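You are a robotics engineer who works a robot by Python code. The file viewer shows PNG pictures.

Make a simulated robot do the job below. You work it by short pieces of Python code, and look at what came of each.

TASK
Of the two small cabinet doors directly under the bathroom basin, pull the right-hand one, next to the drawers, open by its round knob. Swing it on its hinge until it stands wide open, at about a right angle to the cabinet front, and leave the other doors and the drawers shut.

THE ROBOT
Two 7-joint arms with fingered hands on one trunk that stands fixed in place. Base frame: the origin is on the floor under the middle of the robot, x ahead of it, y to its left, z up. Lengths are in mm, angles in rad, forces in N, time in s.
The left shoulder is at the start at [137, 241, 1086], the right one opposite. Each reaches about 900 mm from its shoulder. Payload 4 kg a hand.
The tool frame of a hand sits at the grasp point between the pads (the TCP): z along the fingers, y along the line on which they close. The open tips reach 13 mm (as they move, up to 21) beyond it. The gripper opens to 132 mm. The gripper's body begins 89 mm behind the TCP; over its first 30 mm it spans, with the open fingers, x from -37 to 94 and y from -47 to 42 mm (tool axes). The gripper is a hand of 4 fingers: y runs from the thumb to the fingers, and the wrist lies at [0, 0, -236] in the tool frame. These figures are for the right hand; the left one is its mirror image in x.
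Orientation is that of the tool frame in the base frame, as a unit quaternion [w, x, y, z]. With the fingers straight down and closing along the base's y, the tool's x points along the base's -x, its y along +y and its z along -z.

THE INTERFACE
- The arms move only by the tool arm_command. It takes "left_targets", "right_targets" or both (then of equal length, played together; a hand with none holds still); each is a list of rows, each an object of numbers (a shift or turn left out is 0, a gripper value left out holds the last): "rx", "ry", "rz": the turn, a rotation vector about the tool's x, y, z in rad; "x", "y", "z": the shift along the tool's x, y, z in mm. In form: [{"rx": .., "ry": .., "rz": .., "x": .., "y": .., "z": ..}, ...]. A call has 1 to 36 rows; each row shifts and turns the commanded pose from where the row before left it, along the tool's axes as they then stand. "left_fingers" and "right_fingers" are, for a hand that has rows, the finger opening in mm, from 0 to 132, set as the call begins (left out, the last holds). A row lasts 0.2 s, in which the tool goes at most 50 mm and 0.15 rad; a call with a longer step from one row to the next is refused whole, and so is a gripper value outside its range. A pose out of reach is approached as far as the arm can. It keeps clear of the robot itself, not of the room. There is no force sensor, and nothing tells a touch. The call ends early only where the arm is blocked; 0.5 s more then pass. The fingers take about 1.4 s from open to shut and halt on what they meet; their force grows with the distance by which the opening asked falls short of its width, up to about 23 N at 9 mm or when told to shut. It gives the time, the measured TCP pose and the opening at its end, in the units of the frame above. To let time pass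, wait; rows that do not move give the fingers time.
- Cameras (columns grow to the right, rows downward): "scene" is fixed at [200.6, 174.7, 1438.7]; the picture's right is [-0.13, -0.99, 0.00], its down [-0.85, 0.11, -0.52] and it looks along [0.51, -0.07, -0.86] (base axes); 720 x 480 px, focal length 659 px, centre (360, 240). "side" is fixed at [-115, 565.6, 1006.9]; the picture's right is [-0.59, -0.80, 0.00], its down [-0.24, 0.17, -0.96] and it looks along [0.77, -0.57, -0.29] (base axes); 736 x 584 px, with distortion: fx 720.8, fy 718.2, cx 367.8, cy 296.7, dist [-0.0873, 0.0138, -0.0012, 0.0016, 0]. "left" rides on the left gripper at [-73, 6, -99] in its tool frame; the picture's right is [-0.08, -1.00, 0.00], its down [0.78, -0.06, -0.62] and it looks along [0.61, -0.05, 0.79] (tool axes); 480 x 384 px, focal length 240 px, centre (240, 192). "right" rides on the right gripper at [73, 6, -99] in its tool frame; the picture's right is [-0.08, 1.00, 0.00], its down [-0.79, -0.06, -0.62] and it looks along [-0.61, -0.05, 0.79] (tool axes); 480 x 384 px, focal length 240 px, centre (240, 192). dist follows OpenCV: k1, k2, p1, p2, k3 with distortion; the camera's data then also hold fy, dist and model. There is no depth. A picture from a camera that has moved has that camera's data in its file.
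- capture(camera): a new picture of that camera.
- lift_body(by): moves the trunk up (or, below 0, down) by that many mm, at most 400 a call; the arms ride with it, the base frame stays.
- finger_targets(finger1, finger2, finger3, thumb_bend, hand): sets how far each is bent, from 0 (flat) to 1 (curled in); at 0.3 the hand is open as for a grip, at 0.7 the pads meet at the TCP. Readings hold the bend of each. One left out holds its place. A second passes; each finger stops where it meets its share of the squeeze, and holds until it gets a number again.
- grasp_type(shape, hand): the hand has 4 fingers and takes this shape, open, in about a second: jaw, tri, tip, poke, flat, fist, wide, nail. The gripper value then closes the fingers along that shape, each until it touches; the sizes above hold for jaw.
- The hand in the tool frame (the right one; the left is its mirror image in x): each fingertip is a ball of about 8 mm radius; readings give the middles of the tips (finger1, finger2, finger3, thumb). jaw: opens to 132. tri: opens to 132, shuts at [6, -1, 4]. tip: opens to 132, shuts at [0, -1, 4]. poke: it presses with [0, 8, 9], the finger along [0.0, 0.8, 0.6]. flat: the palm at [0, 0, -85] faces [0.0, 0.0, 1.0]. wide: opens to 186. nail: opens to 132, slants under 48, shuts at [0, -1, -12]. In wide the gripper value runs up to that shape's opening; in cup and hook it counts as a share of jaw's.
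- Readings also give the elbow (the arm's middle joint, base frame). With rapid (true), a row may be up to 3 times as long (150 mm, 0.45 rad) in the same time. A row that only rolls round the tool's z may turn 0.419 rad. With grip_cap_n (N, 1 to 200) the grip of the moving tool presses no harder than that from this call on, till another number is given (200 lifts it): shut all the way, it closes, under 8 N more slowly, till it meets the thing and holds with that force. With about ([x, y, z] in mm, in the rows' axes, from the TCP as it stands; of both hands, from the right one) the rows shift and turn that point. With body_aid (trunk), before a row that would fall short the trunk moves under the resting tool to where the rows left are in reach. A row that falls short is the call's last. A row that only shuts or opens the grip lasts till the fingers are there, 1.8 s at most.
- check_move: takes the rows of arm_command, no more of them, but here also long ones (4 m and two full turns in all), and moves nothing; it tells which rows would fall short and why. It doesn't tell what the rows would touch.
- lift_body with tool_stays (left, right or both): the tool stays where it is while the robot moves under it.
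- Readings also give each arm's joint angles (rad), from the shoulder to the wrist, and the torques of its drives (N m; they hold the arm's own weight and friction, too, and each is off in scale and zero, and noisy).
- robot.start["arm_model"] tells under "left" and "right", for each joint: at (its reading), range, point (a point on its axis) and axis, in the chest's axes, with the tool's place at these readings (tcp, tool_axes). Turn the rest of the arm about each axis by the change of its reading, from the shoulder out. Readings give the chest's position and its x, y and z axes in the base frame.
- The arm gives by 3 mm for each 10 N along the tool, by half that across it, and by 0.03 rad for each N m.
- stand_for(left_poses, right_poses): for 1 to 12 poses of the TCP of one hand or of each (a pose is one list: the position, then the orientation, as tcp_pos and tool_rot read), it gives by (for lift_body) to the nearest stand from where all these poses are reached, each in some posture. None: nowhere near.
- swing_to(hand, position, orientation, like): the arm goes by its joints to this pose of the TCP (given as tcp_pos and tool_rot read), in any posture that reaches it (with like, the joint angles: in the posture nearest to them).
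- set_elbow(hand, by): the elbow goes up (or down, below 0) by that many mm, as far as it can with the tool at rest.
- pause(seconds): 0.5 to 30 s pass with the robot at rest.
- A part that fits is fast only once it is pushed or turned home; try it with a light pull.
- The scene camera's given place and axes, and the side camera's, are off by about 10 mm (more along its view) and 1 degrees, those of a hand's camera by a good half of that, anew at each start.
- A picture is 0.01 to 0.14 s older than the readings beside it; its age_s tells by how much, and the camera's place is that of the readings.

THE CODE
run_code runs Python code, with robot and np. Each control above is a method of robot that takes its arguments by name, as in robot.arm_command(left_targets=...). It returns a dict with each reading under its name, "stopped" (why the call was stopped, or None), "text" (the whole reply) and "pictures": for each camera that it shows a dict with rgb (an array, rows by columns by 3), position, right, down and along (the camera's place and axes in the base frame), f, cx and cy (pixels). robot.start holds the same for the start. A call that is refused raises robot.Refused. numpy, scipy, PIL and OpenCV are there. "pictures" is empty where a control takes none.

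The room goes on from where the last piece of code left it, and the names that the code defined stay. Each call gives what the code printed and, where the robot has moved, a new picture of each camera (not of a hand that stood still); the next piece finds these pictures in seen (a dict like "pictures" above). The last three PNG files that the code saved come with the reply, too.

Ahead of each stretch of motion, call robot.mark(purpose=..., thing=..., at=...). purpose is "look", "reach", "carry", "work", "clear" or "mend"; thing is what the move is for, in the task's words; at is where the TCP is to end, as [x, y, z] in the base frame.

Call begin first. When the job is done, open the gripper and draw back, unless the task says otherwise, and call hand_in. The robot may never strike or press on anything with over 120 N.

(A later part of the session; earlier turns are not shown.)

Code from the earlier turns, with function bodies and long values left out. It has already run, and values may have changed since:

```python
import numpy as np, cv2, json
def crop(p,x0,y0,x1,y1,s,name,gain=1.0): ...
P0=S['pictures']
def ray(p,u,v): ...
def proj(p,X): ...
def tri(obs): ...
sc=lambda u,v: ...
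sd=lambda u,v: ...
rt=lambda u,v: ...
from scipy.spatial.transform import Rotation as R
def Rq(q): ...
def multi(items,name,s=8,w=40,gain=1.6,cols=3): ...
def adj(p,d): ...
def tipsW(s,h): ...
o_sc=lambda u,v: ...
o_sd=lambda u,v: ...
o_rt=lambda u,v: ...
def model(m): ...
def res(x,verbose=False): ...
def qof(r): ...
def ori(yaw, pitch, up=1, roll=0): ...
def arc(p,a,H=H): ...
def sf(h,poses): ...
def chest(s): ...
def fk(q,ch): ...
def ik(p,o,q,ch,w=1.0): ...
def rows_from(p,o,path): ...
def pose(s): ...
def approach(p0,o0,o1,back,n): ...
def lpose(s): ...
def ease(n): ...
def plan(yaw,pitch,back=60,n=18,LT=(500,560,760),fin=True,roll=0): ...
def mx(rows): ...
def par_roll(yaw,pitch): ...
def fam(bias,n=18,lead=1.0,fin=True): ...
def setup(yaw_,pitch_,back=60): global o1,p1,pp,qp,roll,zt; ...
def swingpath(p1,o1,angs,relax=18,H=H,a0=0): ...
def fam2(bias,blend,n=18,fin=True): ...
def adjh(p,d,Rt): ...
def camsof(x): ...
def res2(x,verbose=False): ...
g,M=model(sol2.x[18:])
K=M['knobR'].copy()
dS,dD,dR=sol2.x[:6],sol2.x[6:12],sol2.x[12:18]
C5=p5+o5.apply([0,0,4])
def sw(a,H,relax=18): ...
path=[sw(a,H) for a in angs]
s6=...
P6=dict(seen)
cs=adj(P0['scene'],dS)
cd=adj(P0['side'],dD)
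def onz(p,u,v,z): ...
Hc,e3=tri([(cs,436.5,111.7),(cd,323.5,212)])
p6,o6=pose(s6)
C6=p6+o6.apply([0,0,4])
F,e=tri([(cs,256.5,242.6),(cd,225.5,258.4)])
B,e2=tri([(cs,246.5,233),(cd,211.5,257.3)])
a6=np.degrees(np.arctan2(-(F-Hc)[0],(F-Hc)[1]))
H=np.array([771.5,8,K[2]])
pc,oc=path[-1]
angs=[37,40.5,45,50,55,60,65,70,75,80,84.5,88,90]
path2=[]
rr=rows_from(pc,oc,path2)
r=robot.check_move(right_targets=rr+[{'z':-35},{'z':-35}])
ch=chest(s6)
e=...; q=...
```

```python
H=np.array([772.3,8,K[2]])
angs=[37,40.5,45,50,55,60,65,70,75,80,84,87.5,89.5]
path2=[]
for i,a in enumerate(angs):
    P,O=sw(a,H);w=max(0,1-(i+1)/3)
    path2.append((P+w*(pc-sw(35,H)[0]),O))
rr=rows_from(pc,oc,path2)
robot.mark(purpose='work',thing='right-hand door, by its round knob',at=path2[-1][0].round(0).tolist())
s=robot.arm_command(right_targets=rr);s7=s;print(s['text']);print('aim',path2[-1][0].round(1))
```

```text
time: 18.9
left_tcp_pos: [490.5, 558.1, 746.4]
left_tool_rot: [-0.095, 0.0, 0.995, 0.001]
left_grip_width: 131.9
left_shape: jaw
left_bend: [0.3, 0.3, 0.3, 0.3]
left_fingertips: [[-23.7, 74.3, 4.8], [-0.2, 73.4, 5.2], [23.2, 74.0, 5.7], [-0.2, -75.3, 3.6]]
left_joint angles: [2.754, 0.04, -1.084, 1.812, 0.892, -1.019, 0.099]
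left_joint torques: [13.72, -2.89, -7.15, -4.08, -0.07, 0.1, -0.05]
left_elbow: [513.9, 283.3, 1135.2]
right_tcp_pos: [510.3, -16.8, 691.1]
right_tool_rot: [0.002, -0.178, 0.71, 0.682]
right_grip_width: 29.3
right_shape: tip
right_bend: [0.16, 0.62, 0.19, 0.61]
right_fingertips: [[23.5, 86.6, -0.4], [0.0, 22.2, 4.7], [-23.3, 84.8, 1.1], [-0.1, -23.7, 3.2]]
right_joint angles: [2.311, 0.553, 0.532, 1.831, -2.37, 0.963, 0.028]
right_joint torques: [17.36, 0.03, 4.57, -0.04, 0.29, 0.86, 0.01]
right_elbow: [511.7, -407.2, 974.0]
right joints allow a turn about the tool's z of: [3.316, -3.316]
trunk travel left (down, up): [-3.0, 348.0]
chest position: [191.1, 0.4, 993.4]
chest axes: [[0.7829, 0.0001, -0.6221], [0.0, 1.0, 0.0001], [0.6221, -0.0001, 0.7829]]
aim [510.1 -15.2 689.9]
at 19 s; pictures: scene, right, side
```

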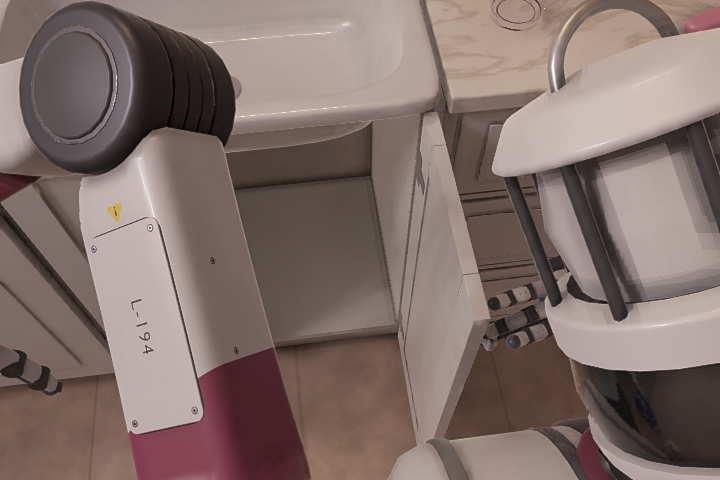

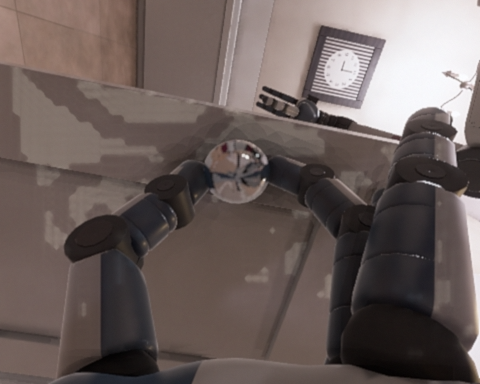

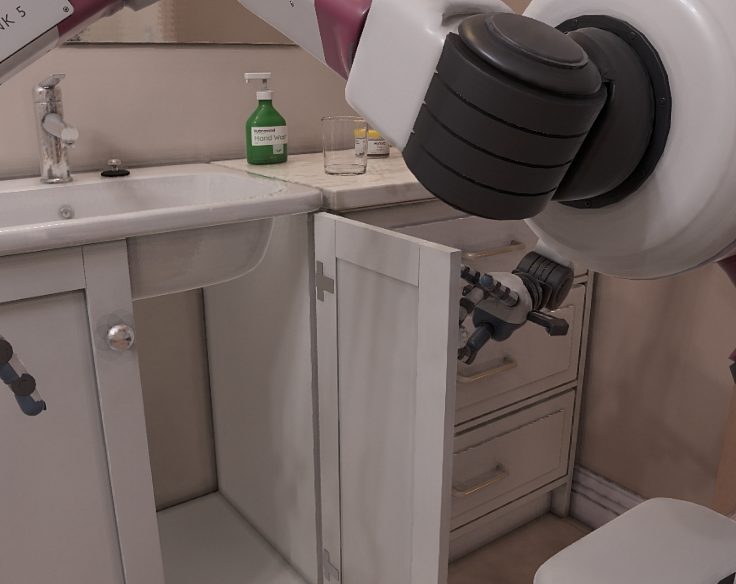

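```python
P7=dict(seen)
multi([(P7['scene'],480,315),(P7['side'],455,255)],'a.png',s=8,w=30,cols=2)
for a in (85,90,95):
    X=M['doorTR']+R.from_euler('z',a,degrees=True).apply([0,292,0]);print(a,proj(cs,X).round(1),proj(cd,X).round(1))
p7,o7=pose(s7)
ret=[{'z':-6},{'z':-18},{'z':-26},{'z':-26},{'z':-14}]
print(robot.check_move(right_targets=ret)['text'])
print((p7+o7.apply([0,0,-90])).round(0),(p7+o7.apply([0,0,-90-236])).round(0))
```

```text
85 [465.6 320.5] [444.6 252.8]
90 [489.6 318.6] [461.7 249.9]
95 [513.1 314.9] [476.8 246.7]
every row is in reach
right fingertips at the last pose, as now bent (base frame): [[487.0, -107.0, 775.0], [524.0, -97.0, 718.0], [530.0, -95.0, 784.0], [536.0, -99.0, 674.0]]
[ 532. -104.  697.] [ 588. -332.  714.]
at 19 s; pictures: scene, side, a.png
```

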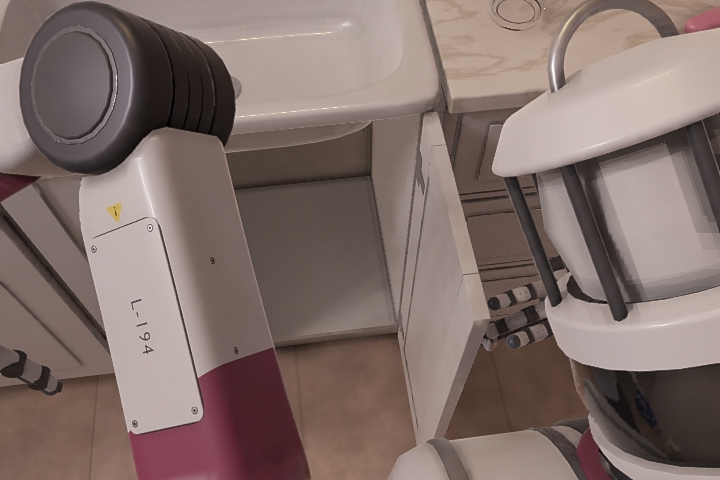

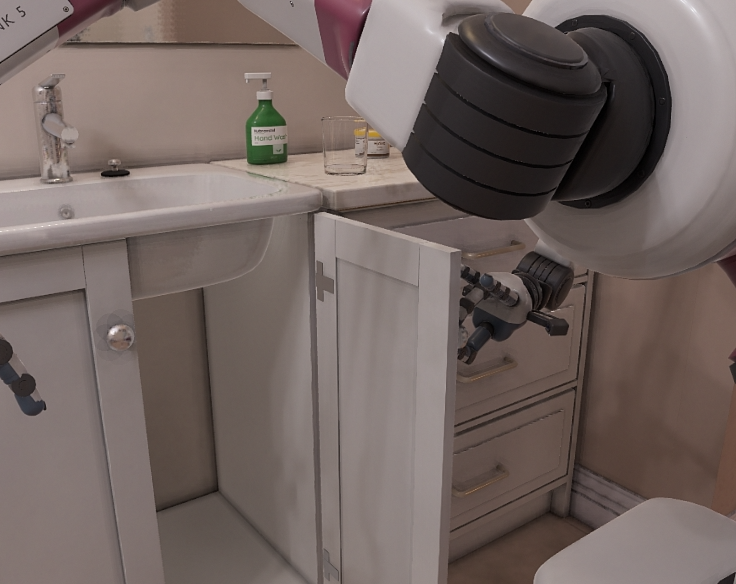

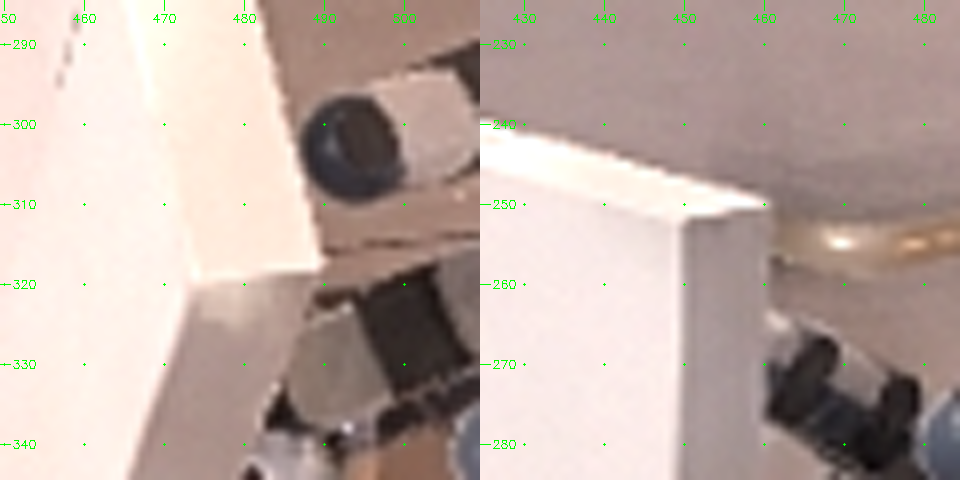

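```python
robot.mark(purpose='clear',thing='round knob of the right-hand door',at=(p7+o7.apply([0,0,-90])).round(0).tolist())
s=robot.arm_command(right_targets=[{'z':0},{'z':0},{'z':0}]+ret,right_fingers=132);s8=s;print(s['text'])
```

```text
time: 22.4
left_tcp_pos: [491.3, 558.1, 745.5]
left_tool_rot: [-0.095, 0.0, 0.995, 0.001]
left_grip_width: 131.9
left_shape: jaw
left_bend: [0.3, 0.3, 0.3, 0.3]
left_fingertips: [[-23.7, 74.3, 4.8], [-0.2, 73.4, 5.2], [23.2, 74.0, 5.7], [-0.2, -75.3, 3.6]]
left_joint angles: [2.759, 0.038, -1.086, 1.813, 0.89, -1.021, 0.098]
left_joint torques: [13.56, -4.34, -7.5, -3.56, -0.13, 0.03, -0.05]
left_elbow: [512.8, 282.2, 1133.3]
right_tcp_pos: [530.2, -101.8, 697.1]
right_tool_rot: [0.003, -0.177, 0.711, 0.681]
right_grip_width: 131.9
right_shape: tip
right_bend: [0.01, 0.3, 0.04, 0.29]
right_fingertips: [[23.5, 102.4, -12.9], [0.1, 73.6, 5.0], [-23.2, 97.6, -7.7], [-0.7, -75.9, 3.7]]
right_joint angles: [2.403, 0.661, 0.393, 1.751, -2.492, 1.155, 0.11]
right_joint torques: [17.43, -0.91, 3.76, -0.31, 0.21, 0.99, 0.0]
right_elbow: [486.9, -443.0, 995.1]
right joints allow a turn about the tool's z of: [3.316, -3.316]
trunk travel left (down, up): [-3.0, 348.0]
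chest position: [193.3, -0.8, 991.2]
chest axes: [[0.7802, -0.0001, -0.6256], [0.0001, 1.0, -0.0001], [0.6256, 0.0, 0.7802]]
at 22 s; pictures: scene, right, side
```

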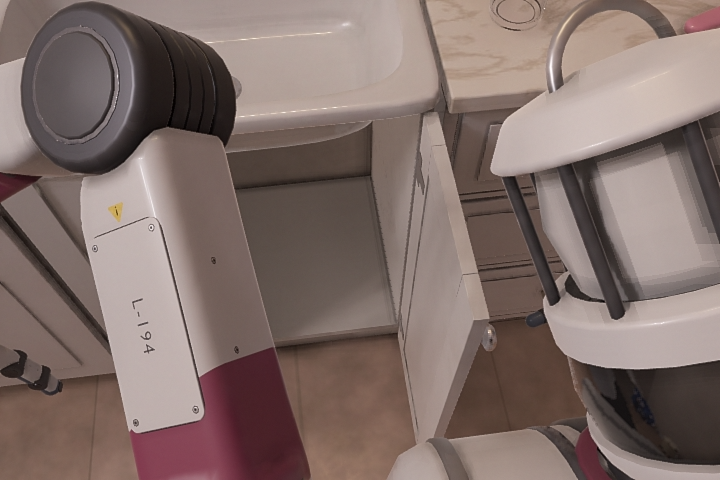

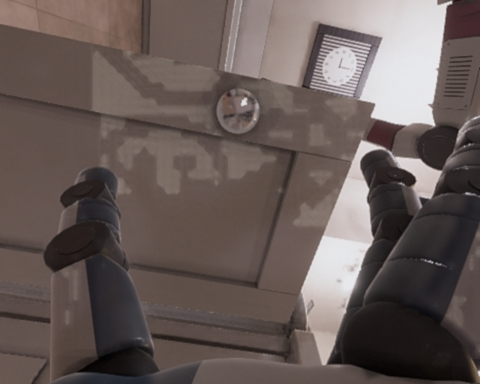

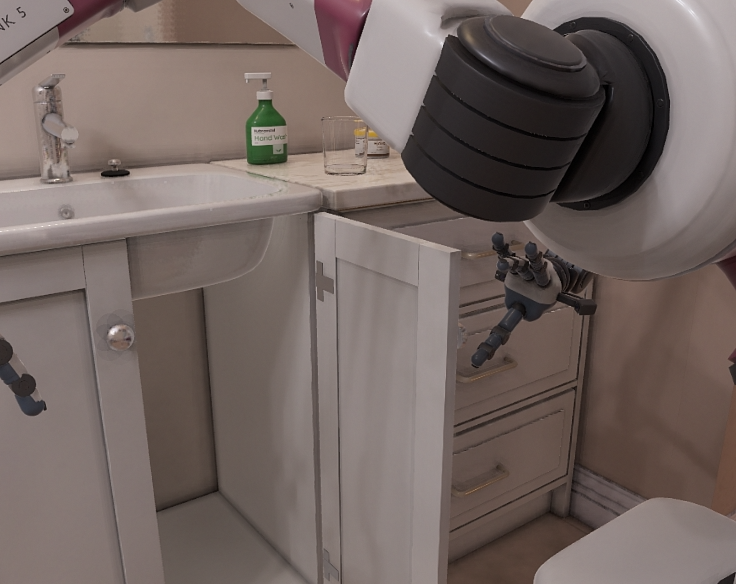

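```python
P8=dict(seen)
robot.pause(seconds=2)
a=robot.capture(camera='scene')['pictures']['scene'];b=robot.capture(camera='side')['pictures']['side']
multi([(P8['scene'],480,315),(a,480,315),(b,455,255),(P0['side'],125,330),(b,125,330),(b,480,480)],'a.png',s=6,w=35)
```

```text
at 24 s; pictures: scene, side, a.png
```

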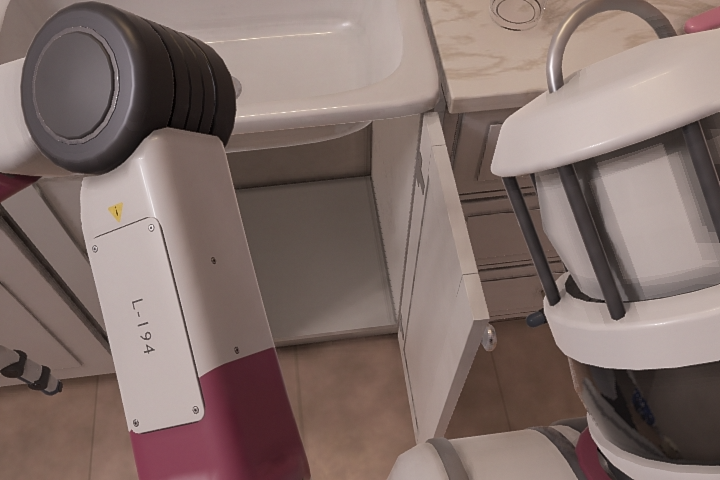

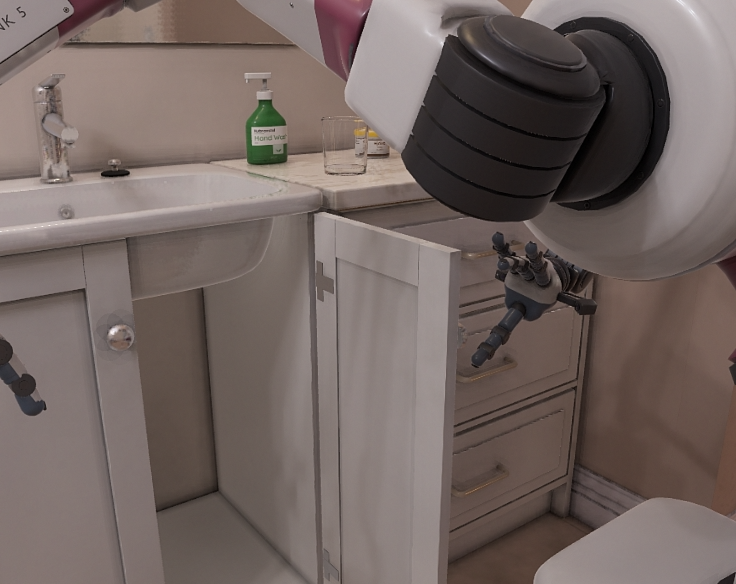

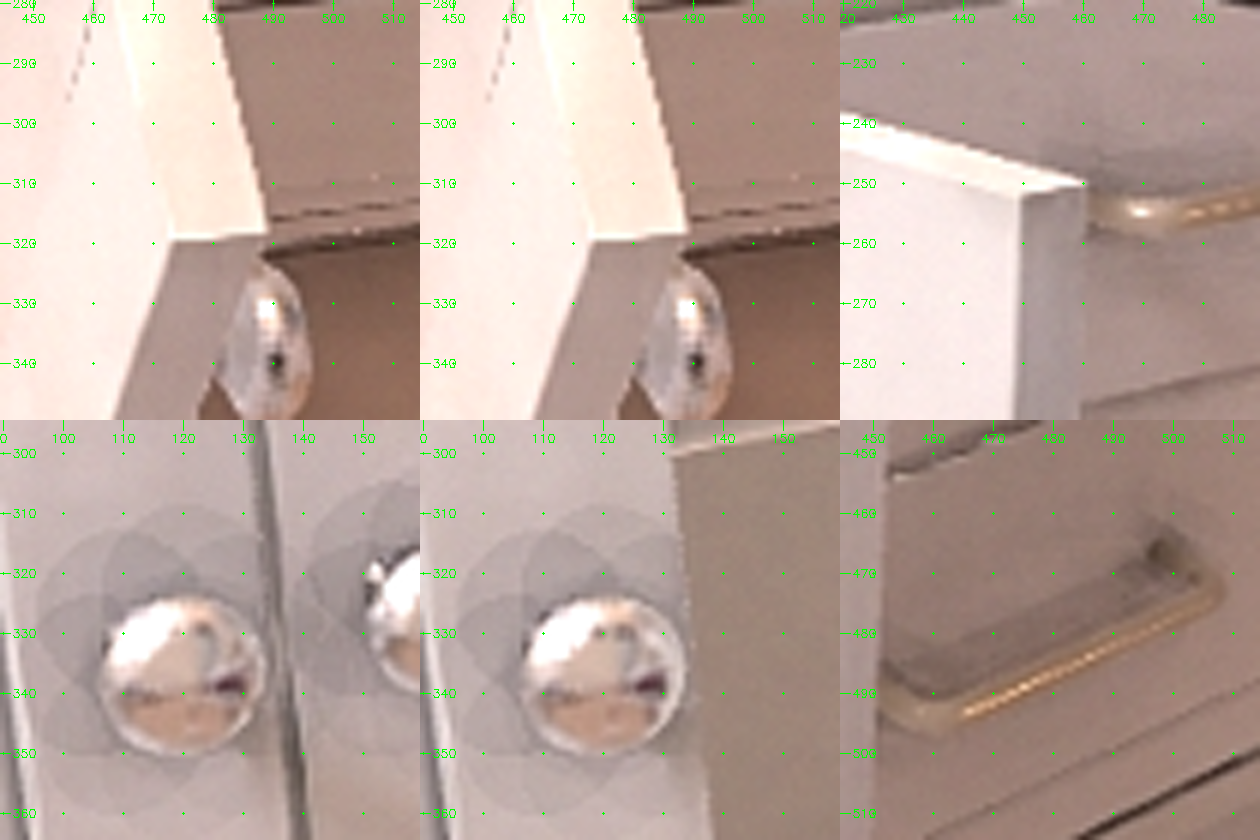

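Request:
hand_in()

```text
Handed in.
```

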